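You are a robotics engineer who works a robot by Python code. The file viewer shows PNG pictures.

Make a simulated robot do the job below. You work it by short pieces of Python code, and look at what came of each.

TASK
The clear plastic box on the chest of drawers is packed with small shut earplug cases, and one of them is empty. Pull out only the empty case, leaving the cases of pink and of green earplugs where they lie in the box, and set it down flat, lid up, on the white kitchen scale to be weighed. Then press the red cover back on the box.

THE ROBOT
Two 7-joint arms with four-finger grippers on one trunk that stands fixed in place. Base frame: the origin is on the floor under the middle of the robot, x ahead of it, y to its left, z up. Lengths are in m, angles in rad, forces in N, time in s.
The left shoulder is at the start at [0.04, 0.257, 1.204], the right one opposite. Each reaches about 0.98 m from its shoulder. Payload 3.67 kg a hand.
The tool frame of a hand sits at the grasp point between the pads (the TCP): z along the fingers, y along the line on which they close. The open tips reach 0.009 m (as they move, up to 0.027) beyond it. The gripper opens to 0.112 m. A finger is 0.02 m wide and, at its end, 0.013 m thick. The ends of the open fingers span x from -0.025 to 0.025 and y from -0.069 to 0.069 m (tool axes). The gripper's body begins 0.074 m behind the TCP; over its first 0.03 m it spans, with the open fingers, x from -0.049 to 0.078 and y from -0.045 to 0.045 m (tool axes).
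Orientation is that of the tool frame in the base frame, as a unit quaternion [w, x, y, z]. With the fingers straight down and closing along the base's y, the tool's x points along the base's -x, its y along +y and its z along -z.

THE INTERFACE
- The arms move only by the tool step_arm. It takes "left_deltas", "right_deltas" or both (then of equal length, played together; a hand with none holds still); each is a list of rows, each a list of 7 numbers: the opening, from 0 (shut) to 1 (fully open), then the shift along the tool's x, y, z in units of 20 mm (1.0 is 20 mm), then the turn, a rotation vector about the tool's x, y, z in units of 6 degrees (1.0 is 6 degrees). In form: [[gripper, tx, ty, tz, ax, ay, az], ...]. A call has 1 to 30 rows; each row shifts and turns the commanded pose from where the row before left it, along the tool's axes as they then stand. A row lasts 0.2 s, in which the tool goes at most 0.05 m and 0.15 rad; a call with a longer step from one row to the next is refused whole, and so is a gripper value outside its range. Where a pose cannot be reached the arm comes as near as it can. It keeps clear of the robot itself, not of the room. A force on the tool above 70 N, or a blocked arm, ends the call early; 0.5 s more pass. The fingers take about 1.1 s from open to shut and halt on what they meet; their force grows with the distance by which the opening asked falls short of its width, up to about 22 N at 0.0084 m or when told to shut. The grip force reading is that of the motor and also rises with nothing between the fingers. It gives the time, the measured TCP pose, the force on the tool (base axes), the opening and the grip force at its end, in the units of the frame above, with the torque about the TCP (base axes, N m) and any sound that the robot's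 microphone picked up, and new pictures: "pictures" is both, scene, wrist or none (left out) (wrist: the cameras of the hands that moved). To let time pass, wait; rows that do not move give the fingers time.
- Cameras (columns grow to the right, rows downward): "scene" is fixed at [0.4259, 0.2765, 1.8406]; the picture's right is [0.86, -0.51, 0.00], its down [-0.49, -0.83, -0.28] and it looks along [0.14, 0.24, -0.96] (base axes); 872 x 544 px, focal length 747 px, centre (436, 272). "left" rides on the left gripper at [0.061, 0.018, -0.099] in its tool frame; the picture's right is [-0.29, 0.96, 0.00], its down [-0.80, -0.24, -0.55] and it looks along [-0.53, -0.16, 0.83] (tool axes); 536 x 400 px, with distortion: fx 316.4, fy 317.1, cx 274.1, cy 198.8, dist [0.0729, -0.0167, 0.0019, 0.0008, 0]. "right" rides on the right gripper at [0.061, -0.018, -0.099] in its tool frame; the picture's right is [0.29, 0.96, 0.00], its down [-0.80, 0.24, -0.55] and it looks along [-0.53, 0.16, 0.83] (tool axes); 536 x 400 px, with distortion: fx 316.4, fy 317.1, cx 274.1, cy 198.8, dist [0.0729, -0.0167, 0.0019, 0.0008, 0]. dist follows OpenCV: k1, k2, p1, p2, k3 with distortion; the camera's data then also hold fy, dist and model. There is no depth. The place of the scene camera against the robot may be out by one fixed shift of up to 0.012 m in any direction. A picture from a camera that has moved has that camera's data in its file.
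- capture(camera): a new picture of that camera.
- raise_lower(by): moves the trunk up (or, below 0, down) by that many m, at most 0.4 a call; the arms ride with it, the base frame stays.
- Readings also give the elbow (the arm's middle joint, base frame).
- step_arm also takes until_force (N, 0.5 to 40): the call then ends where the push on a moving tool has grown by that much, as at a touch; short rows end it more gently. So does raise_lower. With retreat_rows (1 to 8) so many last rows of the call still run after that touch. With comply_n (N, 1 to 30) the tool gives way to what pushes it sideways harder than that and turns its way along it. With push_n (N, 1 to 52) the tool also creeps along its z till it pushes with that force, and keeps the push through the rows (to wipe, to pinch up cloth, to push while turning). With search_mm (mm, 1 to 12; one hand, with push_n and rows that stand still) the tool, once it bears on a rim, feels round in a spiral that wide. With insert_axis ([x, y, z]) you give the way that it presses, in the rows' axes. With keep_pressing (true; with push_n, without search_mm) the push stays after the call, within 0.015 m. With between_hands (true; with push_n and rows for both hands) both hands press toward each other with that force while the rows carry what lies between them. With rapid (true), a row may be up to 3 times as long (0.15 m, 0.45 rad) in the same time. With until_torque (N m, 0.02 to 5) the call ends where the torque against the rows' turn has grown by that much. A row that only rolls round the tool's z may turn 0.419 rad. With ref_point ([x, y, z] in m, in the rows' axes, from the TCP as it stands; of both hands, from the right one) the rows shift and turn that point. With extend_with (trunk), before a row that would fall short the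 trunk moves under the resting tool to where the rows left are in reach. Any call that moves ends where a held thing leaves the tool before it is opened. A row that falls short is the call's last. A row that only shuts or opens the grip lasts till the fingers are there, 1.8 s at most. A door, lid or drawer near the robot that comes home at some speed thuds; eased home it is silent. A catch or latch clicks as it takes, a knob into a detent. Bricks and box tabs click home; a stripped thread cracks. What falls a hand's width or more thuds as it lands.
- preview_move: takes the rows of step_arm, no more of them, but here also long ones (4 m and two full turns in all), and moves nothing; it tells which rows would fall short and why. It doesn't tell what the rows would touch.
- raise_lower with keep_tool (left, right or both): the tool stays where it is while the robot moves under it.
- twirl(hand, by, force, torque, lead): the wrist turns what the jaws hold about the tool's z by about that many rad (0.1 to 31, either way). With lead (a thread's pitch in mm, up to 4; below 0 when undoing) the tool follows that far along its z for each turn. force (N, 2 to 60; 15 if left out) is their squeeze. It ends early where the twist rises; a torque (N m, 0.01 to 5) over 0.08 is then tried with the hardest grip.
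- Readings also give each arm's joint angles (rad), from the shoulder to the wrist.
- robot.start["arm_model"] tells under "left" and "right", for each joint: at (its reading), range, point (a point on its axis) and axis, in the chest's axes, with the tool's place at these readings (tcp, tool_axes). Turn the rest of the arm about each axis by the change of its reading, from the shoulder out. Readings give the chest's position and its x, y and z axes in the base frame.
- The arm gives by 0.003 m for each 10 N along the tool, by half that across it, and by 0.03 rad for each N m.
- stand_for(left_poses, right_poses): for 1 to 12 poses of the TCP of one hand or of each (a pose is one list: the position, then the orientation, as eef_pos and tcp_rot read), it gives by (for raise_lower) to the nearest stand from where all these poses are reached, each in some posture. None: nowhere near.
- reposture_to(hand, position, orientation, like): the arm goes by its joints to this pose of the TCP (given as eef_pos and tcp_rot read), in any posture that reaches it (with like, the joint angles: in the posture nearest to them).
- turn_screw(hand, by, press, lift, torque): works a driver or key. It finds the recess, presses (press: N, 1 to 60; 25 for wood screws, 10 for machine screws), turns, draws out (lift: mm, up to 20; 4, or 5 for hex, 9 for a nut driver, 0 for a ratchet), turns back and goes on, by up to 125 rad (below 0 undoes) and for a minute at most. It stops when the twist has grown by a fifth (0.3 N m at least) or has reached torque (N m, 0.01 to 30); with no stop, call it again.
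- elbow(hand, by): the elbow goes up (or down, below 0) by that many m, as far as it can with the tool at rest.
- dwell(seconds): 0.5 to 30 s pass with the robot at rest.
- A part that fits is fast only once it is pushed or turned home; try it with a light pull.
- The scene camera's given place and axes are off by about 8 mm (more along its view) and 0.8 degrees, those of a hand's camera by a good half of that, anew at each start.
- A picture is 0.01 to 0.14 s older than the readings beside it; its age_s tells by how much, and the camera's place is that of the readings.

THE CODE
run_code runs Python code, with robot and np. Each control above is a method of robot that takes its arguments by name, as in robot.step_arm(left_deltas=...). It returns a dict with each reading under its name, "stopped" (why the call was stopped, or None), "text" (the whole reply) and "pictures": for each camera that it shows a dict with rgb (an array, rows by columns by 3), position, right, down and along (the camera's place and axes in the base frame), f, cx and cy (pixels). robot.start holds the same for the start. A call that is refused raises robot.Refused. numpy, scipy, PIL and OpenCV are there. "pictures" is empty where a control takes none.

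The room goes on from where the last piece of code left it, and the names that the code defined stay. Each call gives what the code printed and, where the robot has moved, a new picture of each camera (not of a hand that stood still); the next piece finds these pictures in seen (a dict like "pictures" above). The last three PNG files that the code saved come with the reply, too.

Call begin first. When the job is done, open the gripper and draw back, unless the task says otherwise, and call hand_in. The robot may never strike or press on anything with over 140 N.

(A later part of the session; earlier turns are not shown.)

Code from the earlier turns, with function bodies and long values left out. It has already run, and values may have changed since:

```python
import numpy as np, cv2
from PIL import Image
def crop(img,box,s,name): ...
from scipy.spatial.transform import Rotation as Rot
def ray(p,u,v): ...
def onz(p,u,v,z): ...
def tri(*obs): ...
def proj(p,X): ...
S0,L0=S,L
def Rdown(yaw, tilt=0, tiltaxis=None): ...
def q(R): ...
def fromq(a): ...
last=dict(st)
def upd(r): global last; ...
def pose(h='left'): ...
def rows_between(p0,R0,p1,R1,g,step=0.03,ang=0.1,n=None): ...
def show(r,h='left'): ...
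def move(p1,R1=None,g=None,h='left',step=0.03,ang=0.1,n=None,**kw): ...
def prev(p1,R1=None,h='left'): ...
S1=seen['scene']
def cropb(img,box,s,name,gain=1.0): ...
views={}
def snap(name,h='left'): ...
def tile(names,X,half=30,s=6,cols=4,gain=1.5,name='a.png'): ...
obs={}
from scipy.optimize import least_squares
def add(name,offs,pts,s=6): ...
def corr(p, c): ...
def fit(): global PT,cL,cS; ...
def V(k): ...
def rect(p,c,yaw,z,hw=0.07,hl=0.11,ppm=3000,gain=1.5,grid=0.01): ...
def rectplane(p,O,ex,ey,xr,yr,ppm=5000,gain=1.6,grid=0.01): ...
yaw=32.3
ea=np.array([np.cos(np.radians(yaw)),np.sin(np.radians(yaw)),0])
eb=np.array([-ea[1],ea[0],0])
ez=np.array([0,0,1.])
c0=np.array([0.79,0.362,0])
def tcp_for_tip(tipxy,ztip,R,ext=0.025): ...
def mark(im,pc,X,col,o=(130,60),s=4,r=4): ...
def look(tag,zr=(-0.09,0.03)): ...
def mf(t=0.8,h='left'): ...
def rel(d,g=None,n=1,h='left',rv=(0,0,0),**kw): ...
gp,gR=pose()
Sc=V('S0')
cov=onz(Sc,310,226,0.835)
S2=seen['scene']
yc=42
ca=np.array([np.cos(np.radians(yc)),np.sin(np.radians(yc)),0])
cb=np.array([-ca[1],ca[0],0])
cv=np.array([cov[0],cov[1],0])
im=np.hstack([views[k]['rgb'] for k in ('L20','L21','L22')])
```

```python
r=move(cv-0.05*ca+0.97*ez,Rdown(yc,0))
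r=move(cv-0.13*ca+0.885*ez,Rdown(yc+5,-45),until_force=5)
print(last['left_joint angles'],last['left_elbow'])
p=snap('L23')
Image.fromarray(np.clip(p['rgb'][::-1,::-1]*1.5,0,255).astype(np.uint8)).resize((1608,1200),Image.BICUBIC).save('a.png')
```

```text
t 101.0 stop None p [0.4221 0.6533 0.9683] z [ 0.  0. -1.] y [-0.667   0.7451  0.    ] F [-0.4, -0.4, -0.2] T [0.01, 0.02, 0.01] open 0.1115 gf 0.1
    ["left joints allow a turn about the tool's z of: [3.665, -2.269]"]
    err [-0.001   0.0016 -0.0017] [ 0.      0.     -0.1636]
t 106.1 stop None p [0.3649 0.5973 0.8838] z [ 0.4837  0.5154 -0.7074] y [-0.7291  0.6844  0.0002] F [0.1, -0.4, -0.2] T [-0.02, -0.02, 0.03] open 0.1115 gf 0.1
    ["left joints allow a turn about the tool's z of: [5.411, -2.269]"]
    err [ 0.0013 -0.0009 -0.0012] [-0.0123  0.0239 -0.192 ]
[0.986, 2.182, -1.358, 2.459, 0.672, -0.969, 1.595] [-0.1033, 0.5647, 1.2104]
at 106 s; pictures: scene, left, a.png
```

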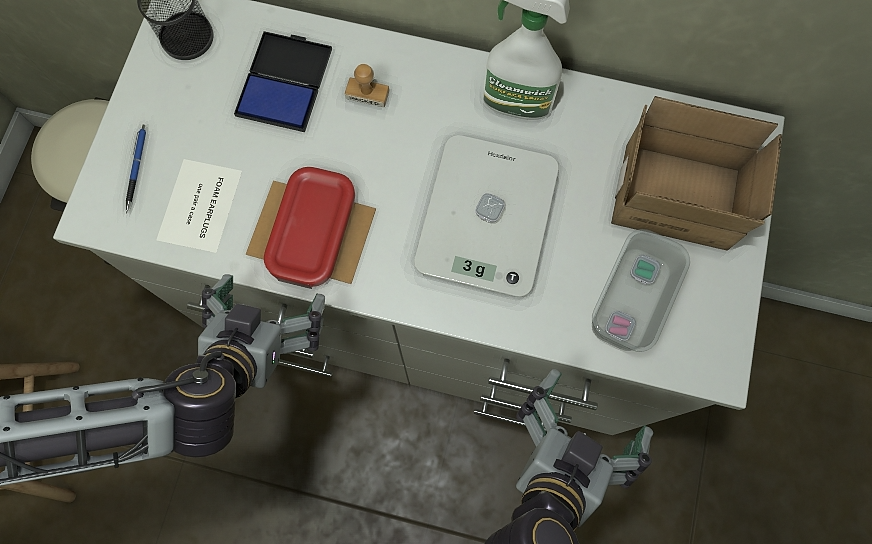

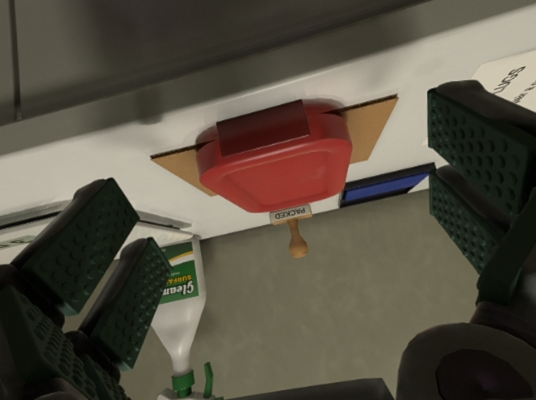

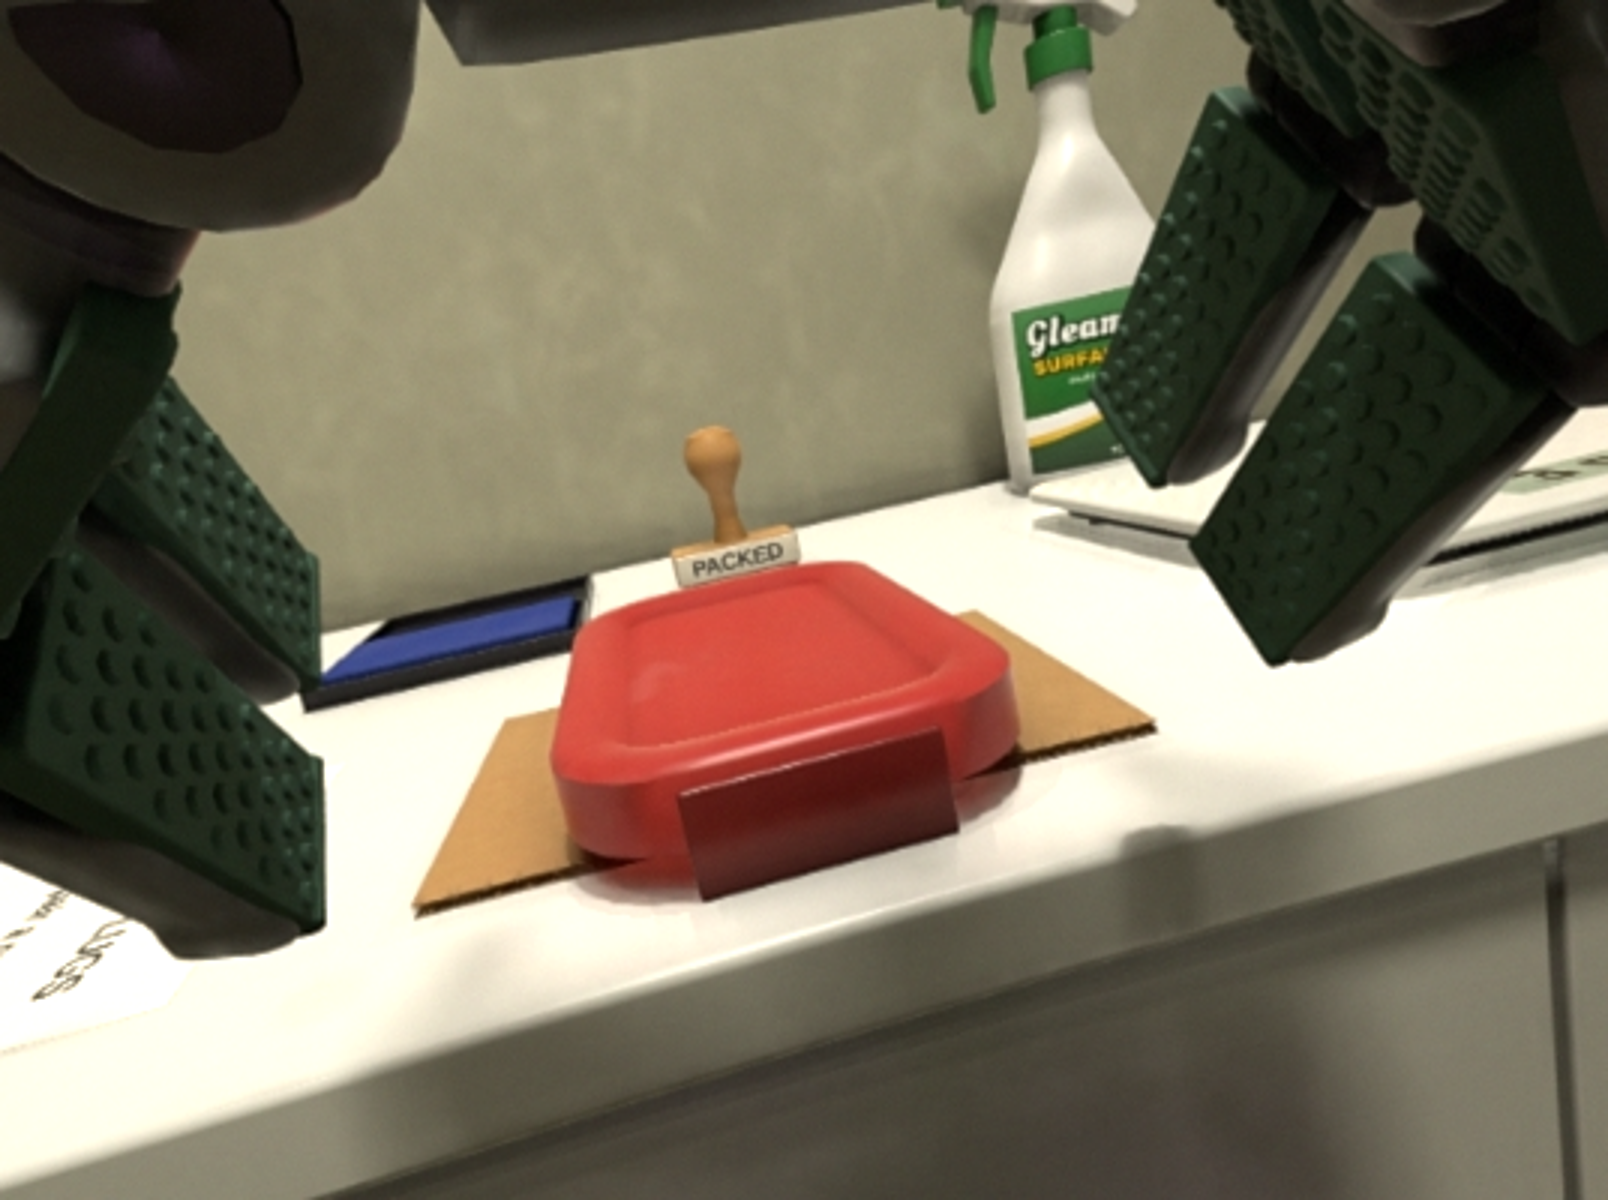

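```python
Sc=V('S0')
cc={'c1':onz(Sc,246.3,254.5,0.824),'c2':onz(Sc,351.5,283.5,0.824),'c3':onz(Sc,376,208.5,0.824),'c4':onz(Sc,273.5,180.7,0.824)}
print(cc)
tiles={}
def tile2(items,half=16,s=7,cols=6,gain=1.3,name='a.png'):
    ims=[]
    for f,n,X in items:
        p=V(n);u,v=proj(p,X)[0];u0,v0=int(round(u))-half,int(round(v))-half
        a=np.clip(p['rgb'].astype(float)*gain,0,255).astype(np.uint8)
        im=np.array(Image.fromarray(a).crop((u0,v0,u0+2*half,v0+2*half)).resize((2*half*s,2*half*s),Image.BICUBIC))
        cv2.putText(im,f'{f} {n}',(3,15),0,0.5,(255,0,0),1)
        ims.append(im); tiles[(f,n)]=(u0,v0,s)
    while len(ims)%cols: ims.append(ims[0]*0)
    Image.fromarray(np.vstack([np.hstack(ims[i:i+cols]) for i in range(0,len(ims),cols)])).save(name)
tile2([(f,n,cc[f]) for f in cc for n in ('L19','L20','L21','L22','L23','S2')],half=20,s=5)
```

```text
{'c1': array([0.3626, 0.6988, 0.824 ]), 'c2': array([0.4696, 0.5838, 0.824 ]), 'c3': array([0.5552, 0.6638, 0.824 ]), 'c4': array([0.4484, 0.7796, 0.824 ])}
at 106 s; pictures: a.png
```

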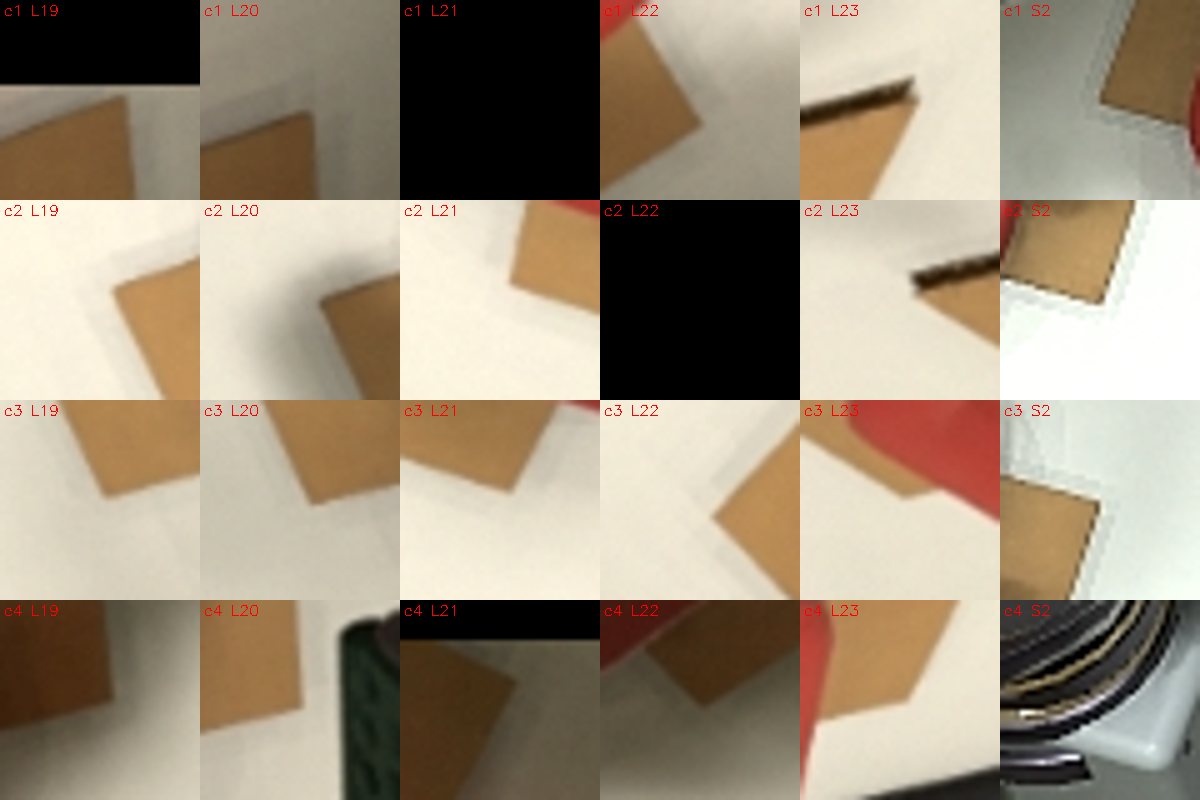

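```python
def add2(f,pts):
    obs.setdefault(f,{})
    for n,(x,y) in pts.items():
        u0,v0,s=tiles[(f,n)];obs[f][n]=(u0+x/s-.5,v0+y/s-.5)
add2('c1',dict(L19=(126,97),L20=(113,113),L22=(103,125),L23=(119,100),S2=(101,101)))
add2('c2',dict(L19=(113,90),L20=(119,102),L21=(109,84),L23=(113,94),S2=(103,103)))
add2('c3',dict(L19=(106,99),L20=(112,106),L21=(113,93),L22=(112,117),L23=(106,98),S2=(101,103)))
add2('c4',dict(L19=(114,100),L20=(104,108),L21=(117,81),L22=(104,108),L23=(108,101)))
fit()
views['S1']=S1
ims=[rect(V(k),cv,yc,0.834,hw=0.065,hl=0.1,ppm=3000,gain=1.3 if k[0]=='L' else 1.1) for k in ['L20','L21','L22','S1']]
Image.fromarray(np.hstack(ims)).save('a.png')
Image.fromarray(rectplane(V('L23'),cv-0.082*ca+0.82*ez,-cb,-ez,(-0.07,0.07),(-0.05,0.015),ppm=9000,gain=1.4)).save('b.png')
```

```text
rms px 0.7507317592462958 max 1.860329550614388
[-0.0018 -0.0051  0.0013  0.0014  0.0071 -0.0038] [0.0005 0.0006 0.0007 0.0017 0.0018 0.0016]
[ 0.0019  0.0009  0.0049  0.0045 -0.0016  0.0123] [0.005  0.0055 0.0014 0.0052 0.0045 0.0012]
A [0.7943 0.3634 0.8417] [0.0003 0.0002 0.0008]
B [0.7907 0.3679 0.8423] [0.0003 0.0002 0.0008]
C [0.8371 0.1603 0.8199] [0.0007 0.0006 0.0013]
T [0.6651 0.4745 0.8419] [0.0003 0.0005 0.0009]
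K [0.8335 0.4704 0.8212] [0.0006 0.0005 0.0012]
c1 [0.3617 0.701  0.8237] [0.0003 0.0003 0.0005]
c2 [0.4685 0.5855 0.8234] [0.0003 0.0003 0.0005]
c3 [0.5544 0.6657 0.8237] [0.0004 0.0003 0.0007]
c4 [0.4476 0.7815 0.8233] [0.0003 0.0004 0.0007]
at 106 s; pictures: a.png, b.png
```

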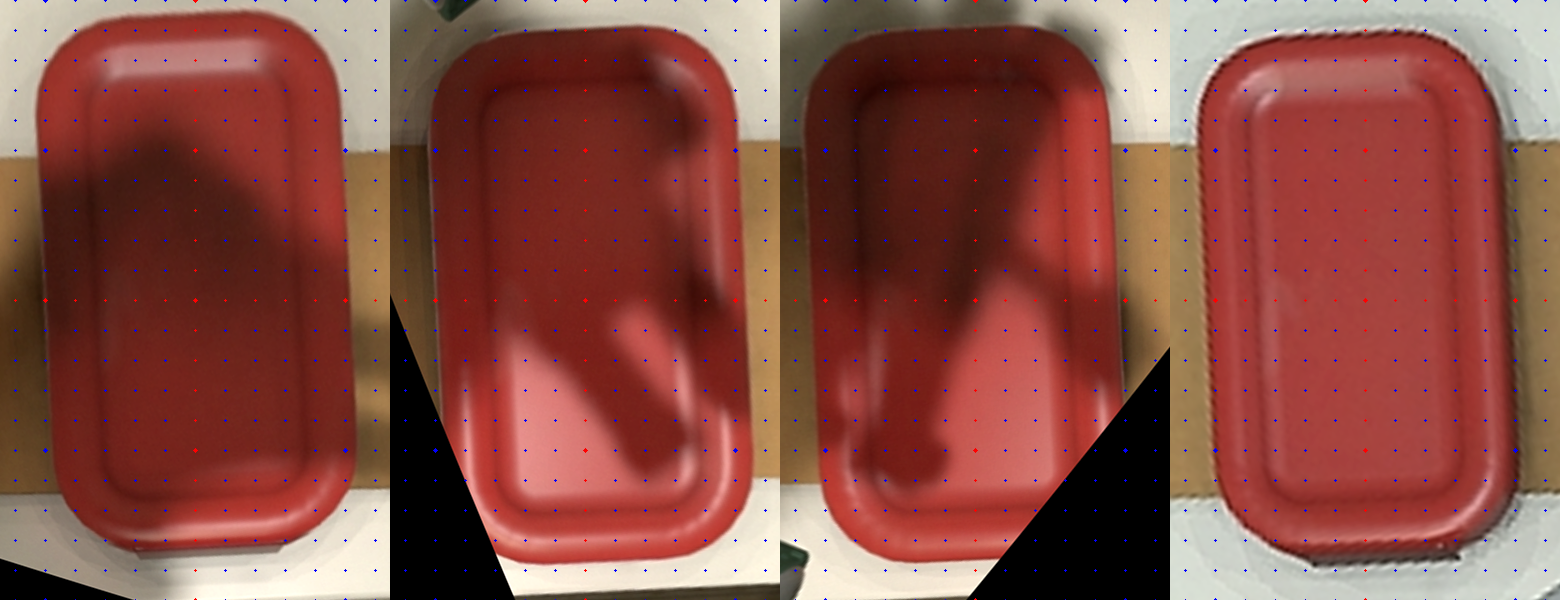

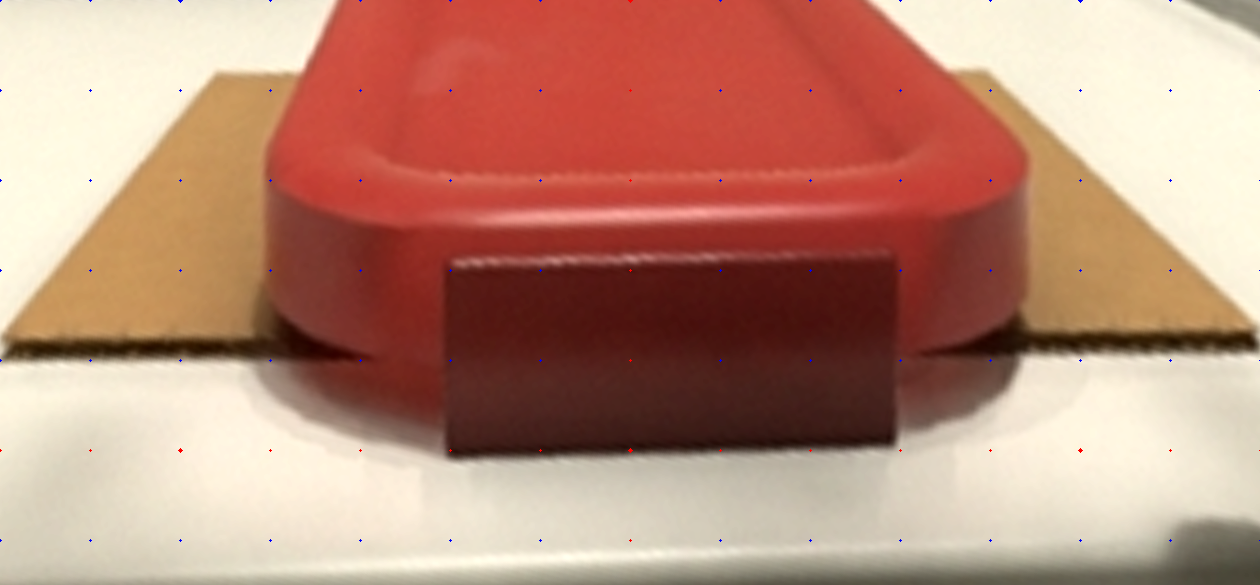

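```python
r=move(cv-0.05*ca+0.98*ez,Rdown(yc,0))
T=cv-0.10*cb+0.89*ez
r=move(T+0.07*ez,Rdown(yc+85,-15))
prev(T,Rdown(yc+95,-42))
print(last['left_joint angles'],last['left_elbow'])
```

```text
t 108.2 stop None p [0.4207 0.6515 0.9813] z [ 0.0052 -0.0023 -1.    ] y [-0.6703  0.7421 -0.0052] F [-0.1, 0.0, -0.5] T [-0.02, 0.04, 0.02] open 0.1115 gf 0.0
    ["left joints allow a turn about the tool's z of: [3.665, -2.269]"]
    err [-0.0024 -0.0002  0.0013] [-0.1319 -0.2962  0.0915]
t 111.8 stop None p [0.5278 0.6115 0.9588] z [-0.1641  0.2167 -0.9623] y [-0.7983 -0.6022  0.0005] F [-0.5, 0.3, 0.3] T [0.02, 0.02, 0.01] open 0.1115 gf 0.1
    ["left joints allow a turn about the tool's z of: [5.236, -0.698]"]
    err [ 0.0007  0.0006 -0.0012] [0.6009 0.4902 0.0289]
4 every row is in reach
[1.251, 1.264, -0.99, 1.452, 1.222, -2.018, 2.286] [0.1726, 0.5848, 1.0794]
at 112 s; pictures: scene, left
```

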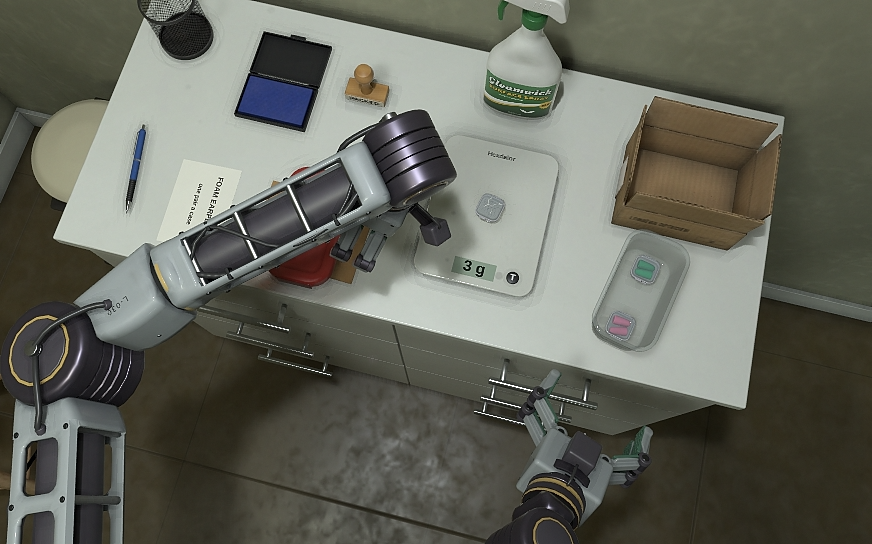

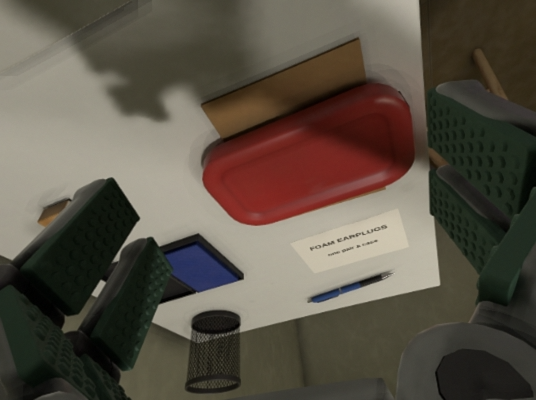

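```python
snap('L24')
r=move(cv-0.125*cb+0.885*ez,Rdown(yc+95,-12),until_force=5)
print(last['left_joint angles'],last['left_elbow'])
p=snap('L25');print(V('L25')['position'])
yc=44.3
ca=np.array([np.cos(np.radians(yc)),np.sin(np.radians(yc)),0]);cb=np.array([-ca[1],ca[0],0])
Image.fromarray(rectplane(V('L25'),cv-0.05*cb+0.82*ez,ca,-ez,(-0.105,0.105),(-0.08,0.02),ppm=7000,gain=1.6)).save('a.png')
```

```text
t 115.3 stop None p [0.5443 0.5898 0.8852] z [-0.1485  0.1381 -0.9792] y [-0.6855 -0.7281  0.0013] F [-0.1, 0.0, -0.2] T [0.0, 0.0, -0.01] open 0.1115 gf 0.0
    ["left joints allow a turn about the tool's z of: [5.411, -0.524]"]
    err [ 0.0004 -0.0025  0.0002] [-0.2595 -0.1698 -0.2744]
[1.117, 1.236, -0.979, 1.428, 1.278, -1.868, 2.498] [0.1749, 0.579, 1.0572]
[0.5933 0.5195 0.9648]
at 115 s; pictures: scene, left, a.png
```

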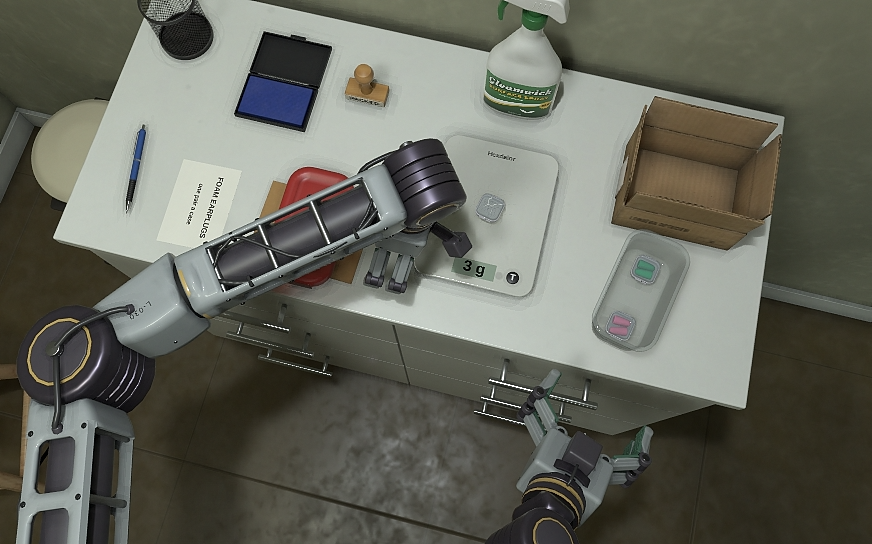

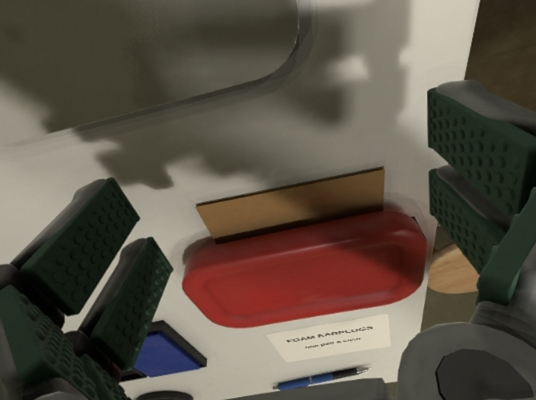

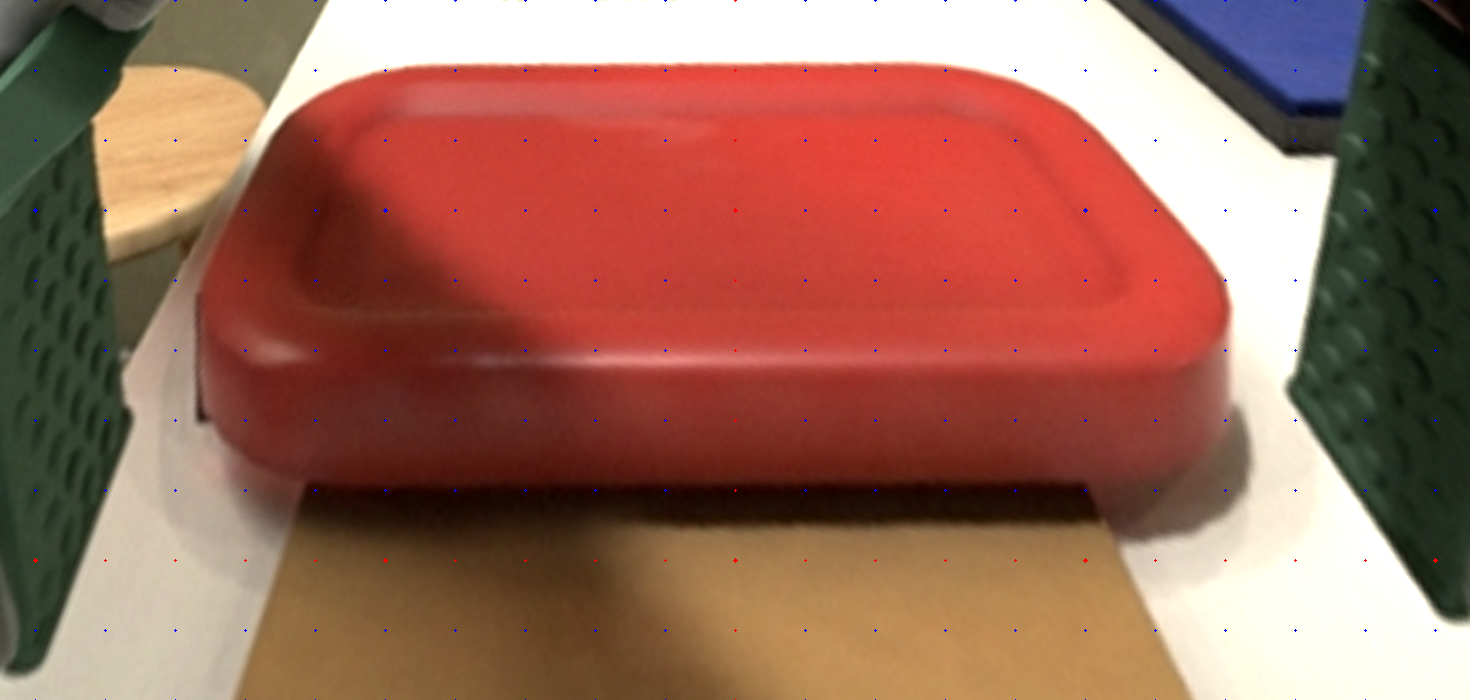

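```python
from scipy.spatial import ConvexHull
def redmask(rgb,s=3):
    a=cv2.resize(rgb,None,fx=s,fy=s,interpolation=cv2.INTER_CUBIC).astype(np.float32)
    a=cv2.GaussianBlur(a,(0,0),1.2)
    ratio=(a[...,0]+1)/(a[...,1]+1)
    m=((ratio>1.9)&(a[...,0]>25)).astype(np.uint8)
    m=cv2.morphologyEx(m,cv2.MORPH_OPEN,np.ones((5,5),np.uint8))
    return m
def redcontour(rgb,s=3):
    m=redmask(rgb,s)
    cs,_=cv2.findContours(m,cv2.RETR_EXTERNAL,cv2.CHAIN_APPROX_NONE)
    c=max(cs,key=cv2.contourArea)[::10,0].astype(float)
    c=(c+.5)/s-.5
    H,W=rgb.shape[:2]
    return c[(c[:,0]>2)&(c[:,1]>2)&(c[:,0]<W-3)&(c[:,1]<H-3)]
def rr(hl,hw,r,n=12):
    P=[]
    for k,(sx,sy) in enumerate([(1,1),(-1,1),(-1,-1),(1,-1)]):
        t=np.linspace(0,np.pi/2,n)+k*np.pi/2
        P.append(np.stack([sx*(hl-r)+r*np.cos(t),sy*(hw-r)+r*np.sin(t)],1))
    return np.vstack(P)
def cover_pts(hl,hw,r,h):
    # origin at the middle of the skirt's lower edge
    out=[]
    for ins,z in ((0,0),(0,h),(0.002,h+0.002),(0.005,h+0.003)):
        P=rr(hl-ins,hw-ins,r-ins);out.append(np.c_[P,np.full(len(P),z)])
    return np.vstack(out)
def hulldist(uv,c):
    E=ConvexHull(uv).equations
    return (c@E[:,:2].T+E[:,2]).max(1)
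ks=['L19','L20','L21','L22','L23','L24','L25','S1']
C={k:redcontour(views[k]['rgb']) for k in ks};VV={k:V(k) for k in ks}
def res(x):
    P=Rot.from_euler('z',x[3]).apply(cover_pts(*x[4:8]))+x[:3]
    return np.concatenate([hulldist(proj(VV[k],P),C[k]) for k in ks])
s=least_squares(res,[cv[0],cv[1],0.83,np.radians(yc),0.085,0.048,0.025,0.016],x_scale=0.01,loss='cauchy',f_scale=1.0)
cx_=s.x;print(cx_,np.degrees(cx_[3]),np.median(np.abs(s.fun)))
ims=[]
for k in ks:
    im=views[k]['rgb'].copy()
    P=Rot.from_euler('z',cx_[3]).apply(cover_pts(*cx_[4:8]))+cx_[:3]
    uv=proj(VV[k],P);h=uv[ConvexHull(uv).vertices]
    cv2.polylines(im,[np.round(h*8).astype(np.int32)],True,(0,255,255),1,cv2.LINE_AA,3)
    ims.append(im[:400,:536])
Image.fromarray(np.vstack([np.hstack(ims[1:4]),np.hstack(ims[4:7])])).save('a.png')
```

```text
[0.4598 0.6855 0.8282 0.7804 0.0838 0.0479 0.029  0.0166] 44.71118804582643 0.8760597533510577
at 115 s; pictures: a.png
```

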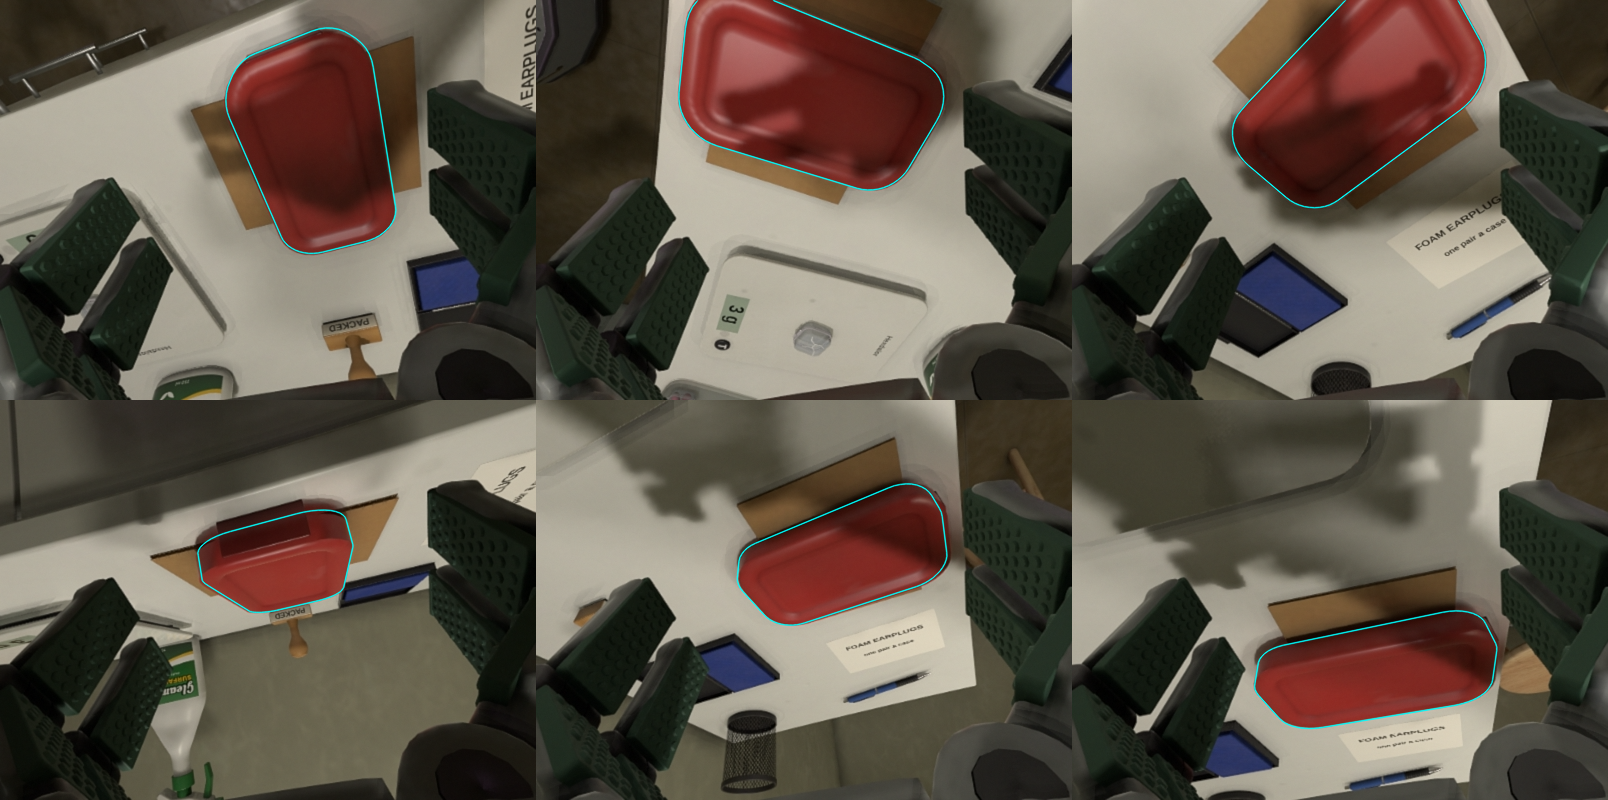

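```python
yc=np.degrees(cx_[3]);ca=np.array([np.cos(cx_[3]),np.sin(cx_[3]),0]);cb=np.array([-ca[1],ca[0],0]);cv=np.array([cx_[0],cx_[1],0])
rel(0.06*ez,n=3)
Rc=Rdown(yc,-5)
r=move(cv+0.94*ez,Rc)
r=move(cv-0.0007*ca+0.885*ez,Rc,step=0.015)
r=move(cv-0.0007*ca+0.875*ez,Rc,step=0.005)
snap('L26')
Image.fromarray(rect(V('L26'),cv,yc,0.845,hw=0.075,hl=0.1,ppm=5000,gain=1.5)).save('a.png')
```

```text
t 120.3 stop None p [0.4581 0.686  0.9396] z [ 0.0565  0.0622 -0.9965] y [-0.705   0.7092  0.0043] F [-1.0, 0.8, -0.7] T [-0.02, 0.02, -0.01] open 0.1115 gf 0.2
    ["left joints allow a turn about the tool's z of: [3.665, -2.269]"]
    err [-0.0017  0.0005 -0.0004] [0.0425 0.3074 0.116 ]
t 121.5 stop None p [0.4587 0.6867 0.8849] z [ 0.0664  0.0642 -0.9957] y [-0.7066  0.7076 -0.0015] F [-0.3, 0.5, 0.7] T [-0.02, 0.04, -0.01] open 0.1115 gf 0.1
    ["left joints allow a turn about the tool's z of: [3.665, -2.269]"]
    err [-0.0006  0.0017 -0.0001] [ 0.1517 -0.272   0.2513]
t 122.4 stop None p [0.4598 0.6848 0.8747] z [ 0.063   0.0624 -0.9961] y [-0.7004  0.7138  0.0005] F [-0.4, 0.1, 0.0] T [0.0, -0.02, 0.04] open 0.1115 gf 0.0
    ["left joints allow a turn about the tool's z of: [3.665, -2.269]"]
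    err [ 0.0005 -0.0002 -0.0003] [ 0.0792 -0.0434 -0.2554]
at 122 s; pictures: scene, left, a.png
```

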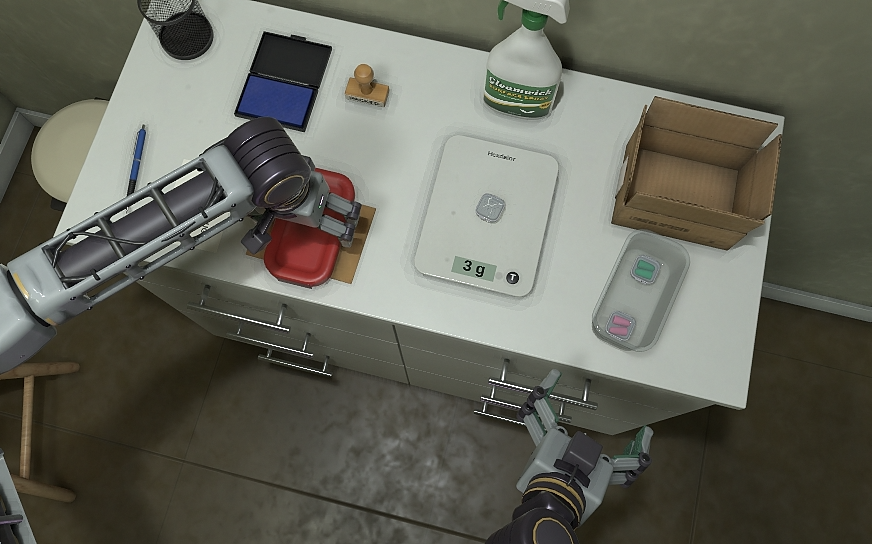

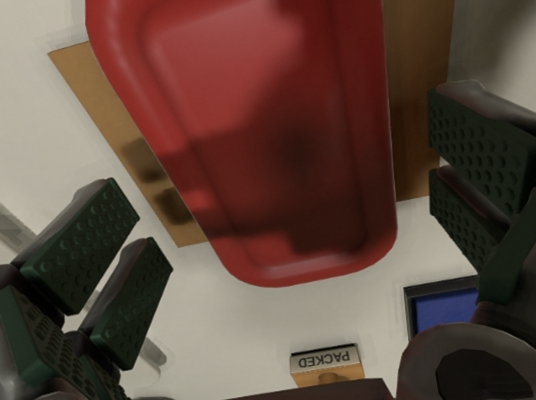

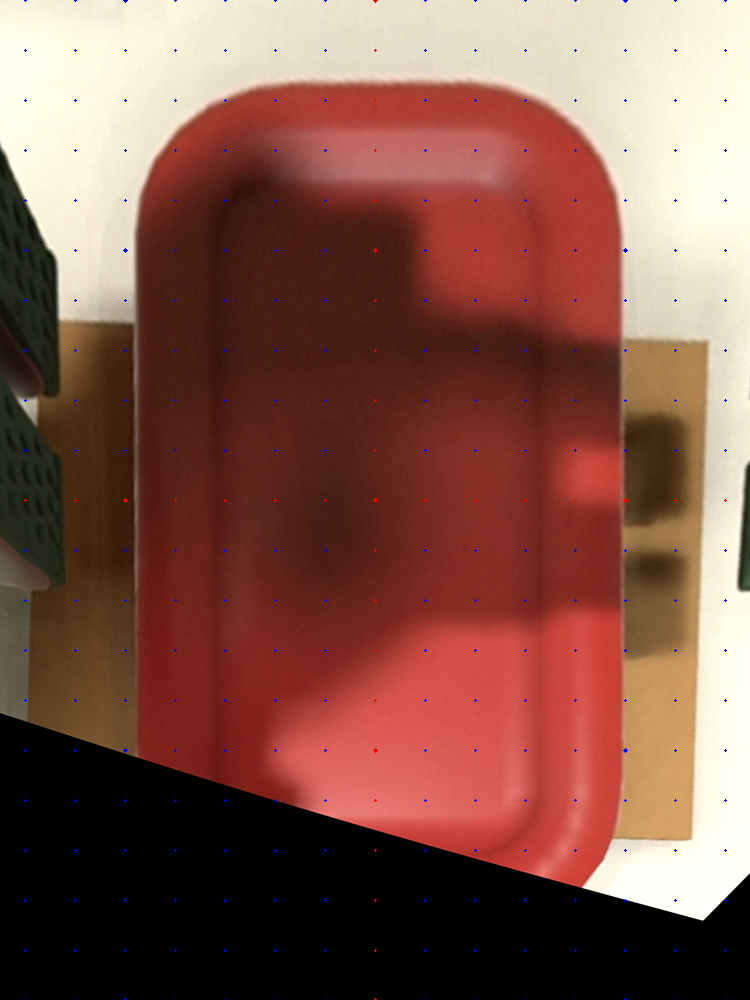

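```python
def mfc(t=0.6,h='left'):
    r=upd(robot.dwell(seconds=t));f=np.array(r[h+'_mean force']);p,R=pose(h)
    print('  meanF a,b,z',np.array([f@ca,f@cb,f[2]]),'tcp a,b,z',np.array([(p-cv)@ca,(p-cv)@cb,p[2]]),'open',r[h+'_opening'],'gf',r[h+'_grip_force'],'T',r[h+'_torque'])
    return f
r=move(cv-0.0007*ca-0.0006*cb+0.847*ez,Rc,step=0.005,until_force=3);mfc()
rel([0,0,0],g=0.101/0.112,n=3);mfc()
snap('L27')
rel([0,0,0],g=0.08/0.112,n=4);mfc()
snap('L28')
Image.fromarray(np.hstack([rect(V(k),cv,yc,0.845,hw=0.075,hl=0.1,ppm=4500,gain=1.5) for k in ('L27','L28')])).save('a.png')
```

```text
t 124.1 stop None p [0.4584 0.6842 0.8479] z [ 0.0598  0.0594 -0.9964] y [-0.7067  0.7075 -0.0003] F [0.3, 0.9, -0.3] T [0.01, 0.0, -0.02] open 0.1115 gf 0.1
    ["left joints allow a turn about the tool's z of: [3.665, -2.269]"]
    err [-0.0014 -0.0004  0.0009] [-0.1284  0.108   0.2543]
  meanF a,b,z [ 0.4796  0.2428 -0.14  ] tcp a,b,z [-0.0003 -0.0011  0.8472] open 0.1115 gf 0.1 T [0.04, 0.03, 0.01]
  meanF a,b,z [-0.3964  0.0829 -0.1   ] tcp a,b,z [ 0.0001 -0.0014  0.8471] open 0.1009 gf 0.1 T [-0.02, -0.01, -0.01]
  meanF a,b,z [0.1411 0.0714 0.64  ] tcp a,b,z [-0.0003 -0.0012  0.8471] open 0.0974 gf 22.4 T [0.0, 0.01, -0.02]
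at 128 s; pictures: scene, left, a.png
```

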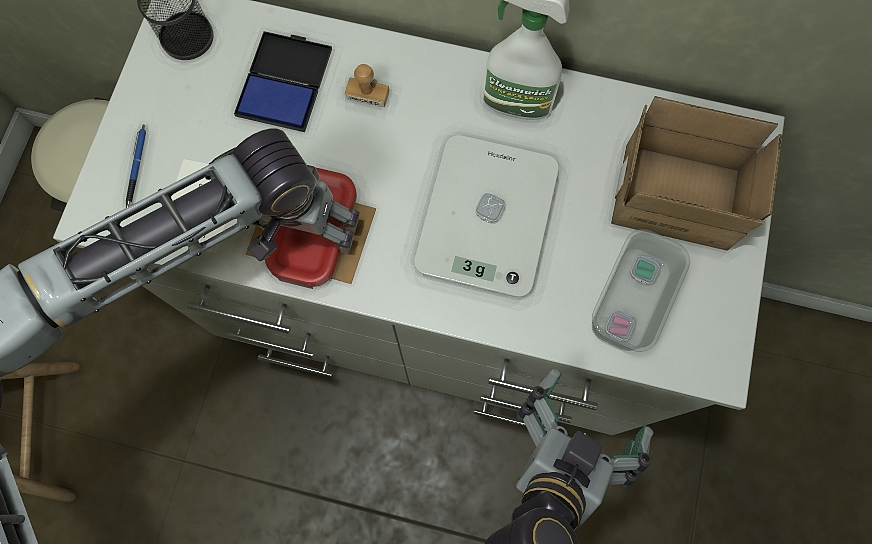

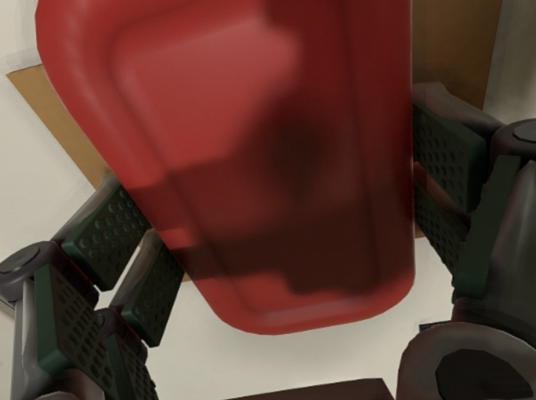

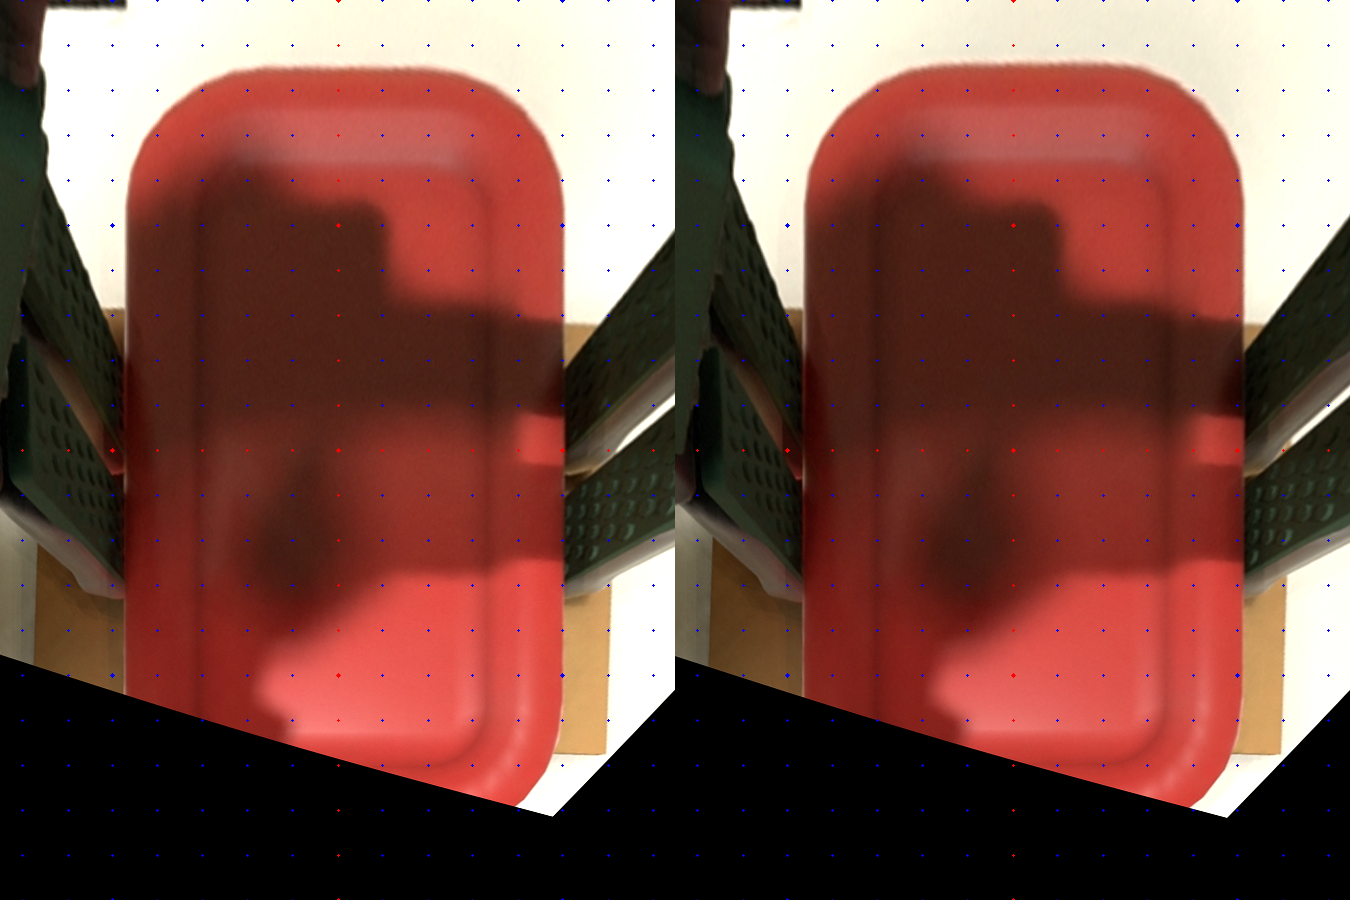

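```python
cp,cR=pose()
rel(0.02*ez,n=4);mfc()
rel(0.10*ez,n=6);mfc()
snap('L29')
print(np.abs(redmask(views['L29']['rgb']).astype(int)-redmask(views['L28']['rgb'])).mean())
Image.fromarray(np.hstack([rect(V(k),c0,yaw,0.881,hw=0.06,hl=0.1,ppm=4500,gain=1.2) for k in ('S0','S2')])).save('a.png')
g0=cv2.cvtColor(S0['rgb'],cv2.COLOR_RGB2GRAY).astype(np.float32);g1=cv2.cvtColor(S2['rgb'],cv2.COLOR_RGB2GRAY).astype(np.float32)
for nm,(u,v) in dict(green=(645,268),pink=(620,325),T=(513,278),carton=(613,222)).items():
    a=g0[v-18:v+18,u-18:u+18];b=g1[v-18:v+18,u-18:u+18]
    W=np.eye(2,3,dtype=np.float32);cc_,W=cv2.findTransformECC(a,b,W,cv2.MOTION_TRANSLATION,(3,100,1e-6),None,1)
    d=onz(V('S0'),u+W[0,2],v+W[1,2],0.84)-onz(V('S0'),u,v,0.84);print(nm,cc_,W[:,2],d@ea,d@eb)
```

```text
meanF a,b,z [ 0.027   0.2547 -0.47  ] tcp a,b,z [-0.0018 -0.0033  0.8655] open 0.0974 gf 21.3 T [0.01, -0.01, 0.04]
  meanF a,b,z [-0.4449 -0.1083 -0.2   ] tcp a,b,z [-0.0023 -0.0007  0.9664] open 0.0974 gf 22.2 T [-0.02, 0.03, 0.01]
0.004389510779436153
green 0.6126315071362183 [1.0115 0.9926] -0.0007141213620455132 -0.0017988806815367386
pink 0.6380378900912911 [0.1366 0.6111] -0.0007029928465625257 -0.0004927221060667036
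T 0.9889035127146304 [0.0221 0.0046] 7.67275417104238e-06 -3.017599871486061e-05
carton 0.9954145964723405 [0.0323 0.0476] -4.596274988921563e-05 -6.878689755833518e-05
at 132 s; pictures: scene, left, a.png
```

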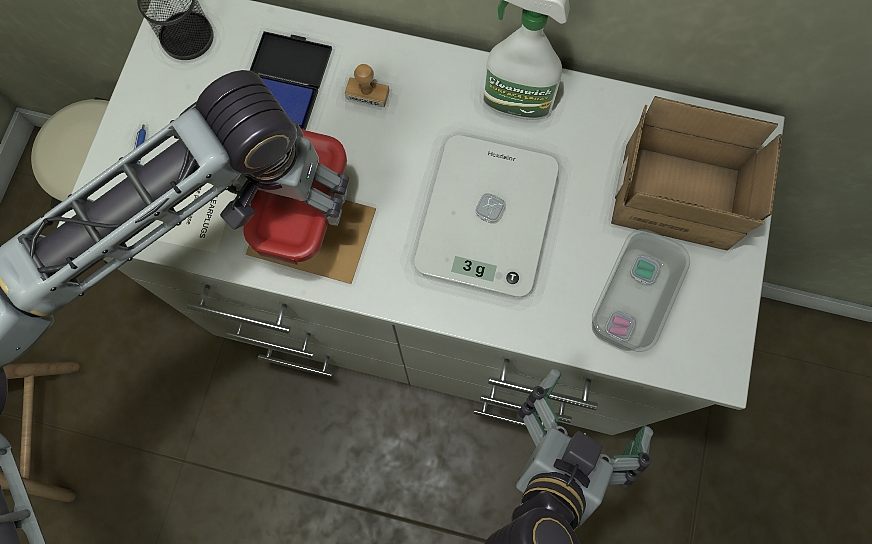

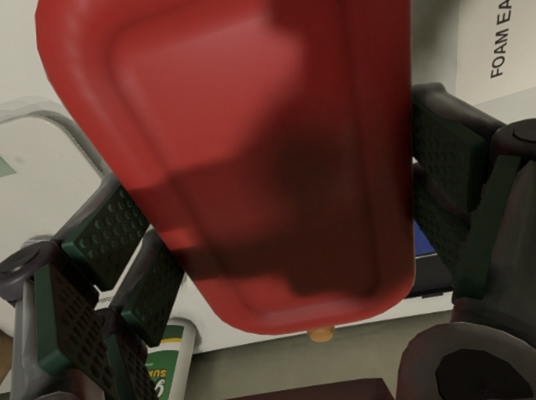

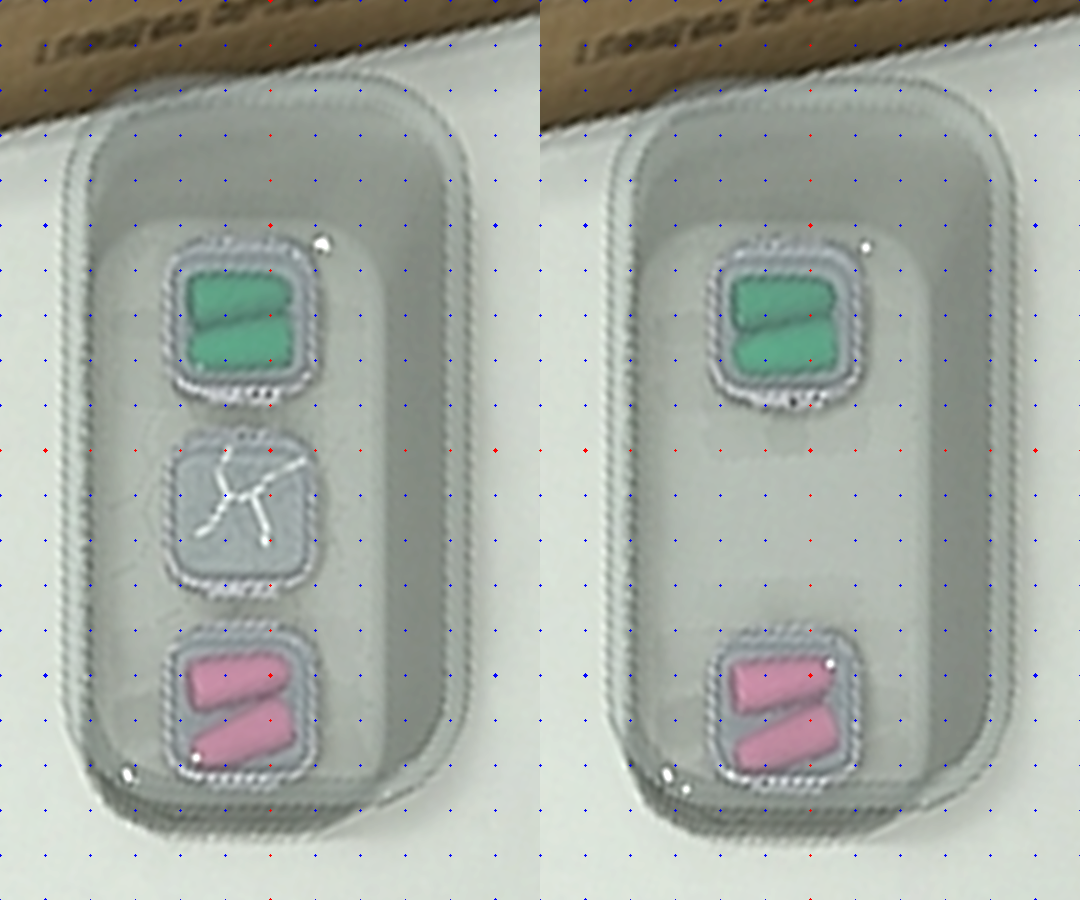

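```python
def ab(X): return np.array([(X-c0)@ea,(X-c0)@eb,X[2]])
for o in ([(V('L4'),211,373),(V('L3'),247,390),(V('L1'),252,334)],[(V('L4'),433,318),(V('L1'),401,286),(V('L3'),418,333)]):
    X,e=tri(*o);print(ab(X),e)
Image.fromarray(rectplane(V('L8'),c0+0.82*ez,ea,-ez,(-0.1,0.2),(-0.16,0.02),ppm=3000)).save('a.png')
cropb(S2['rgb'],(595,85,795,265),5,'b.png',1.2)
```

```text
[ 0.1447 -0.1022  0.9466] [0.0009, 0.0001, 0.001]
[0.1382 0.0739 0.9266] [0.008, 0.0017, 0.0071]
at 132 s; pictures: a.png, b.png
```

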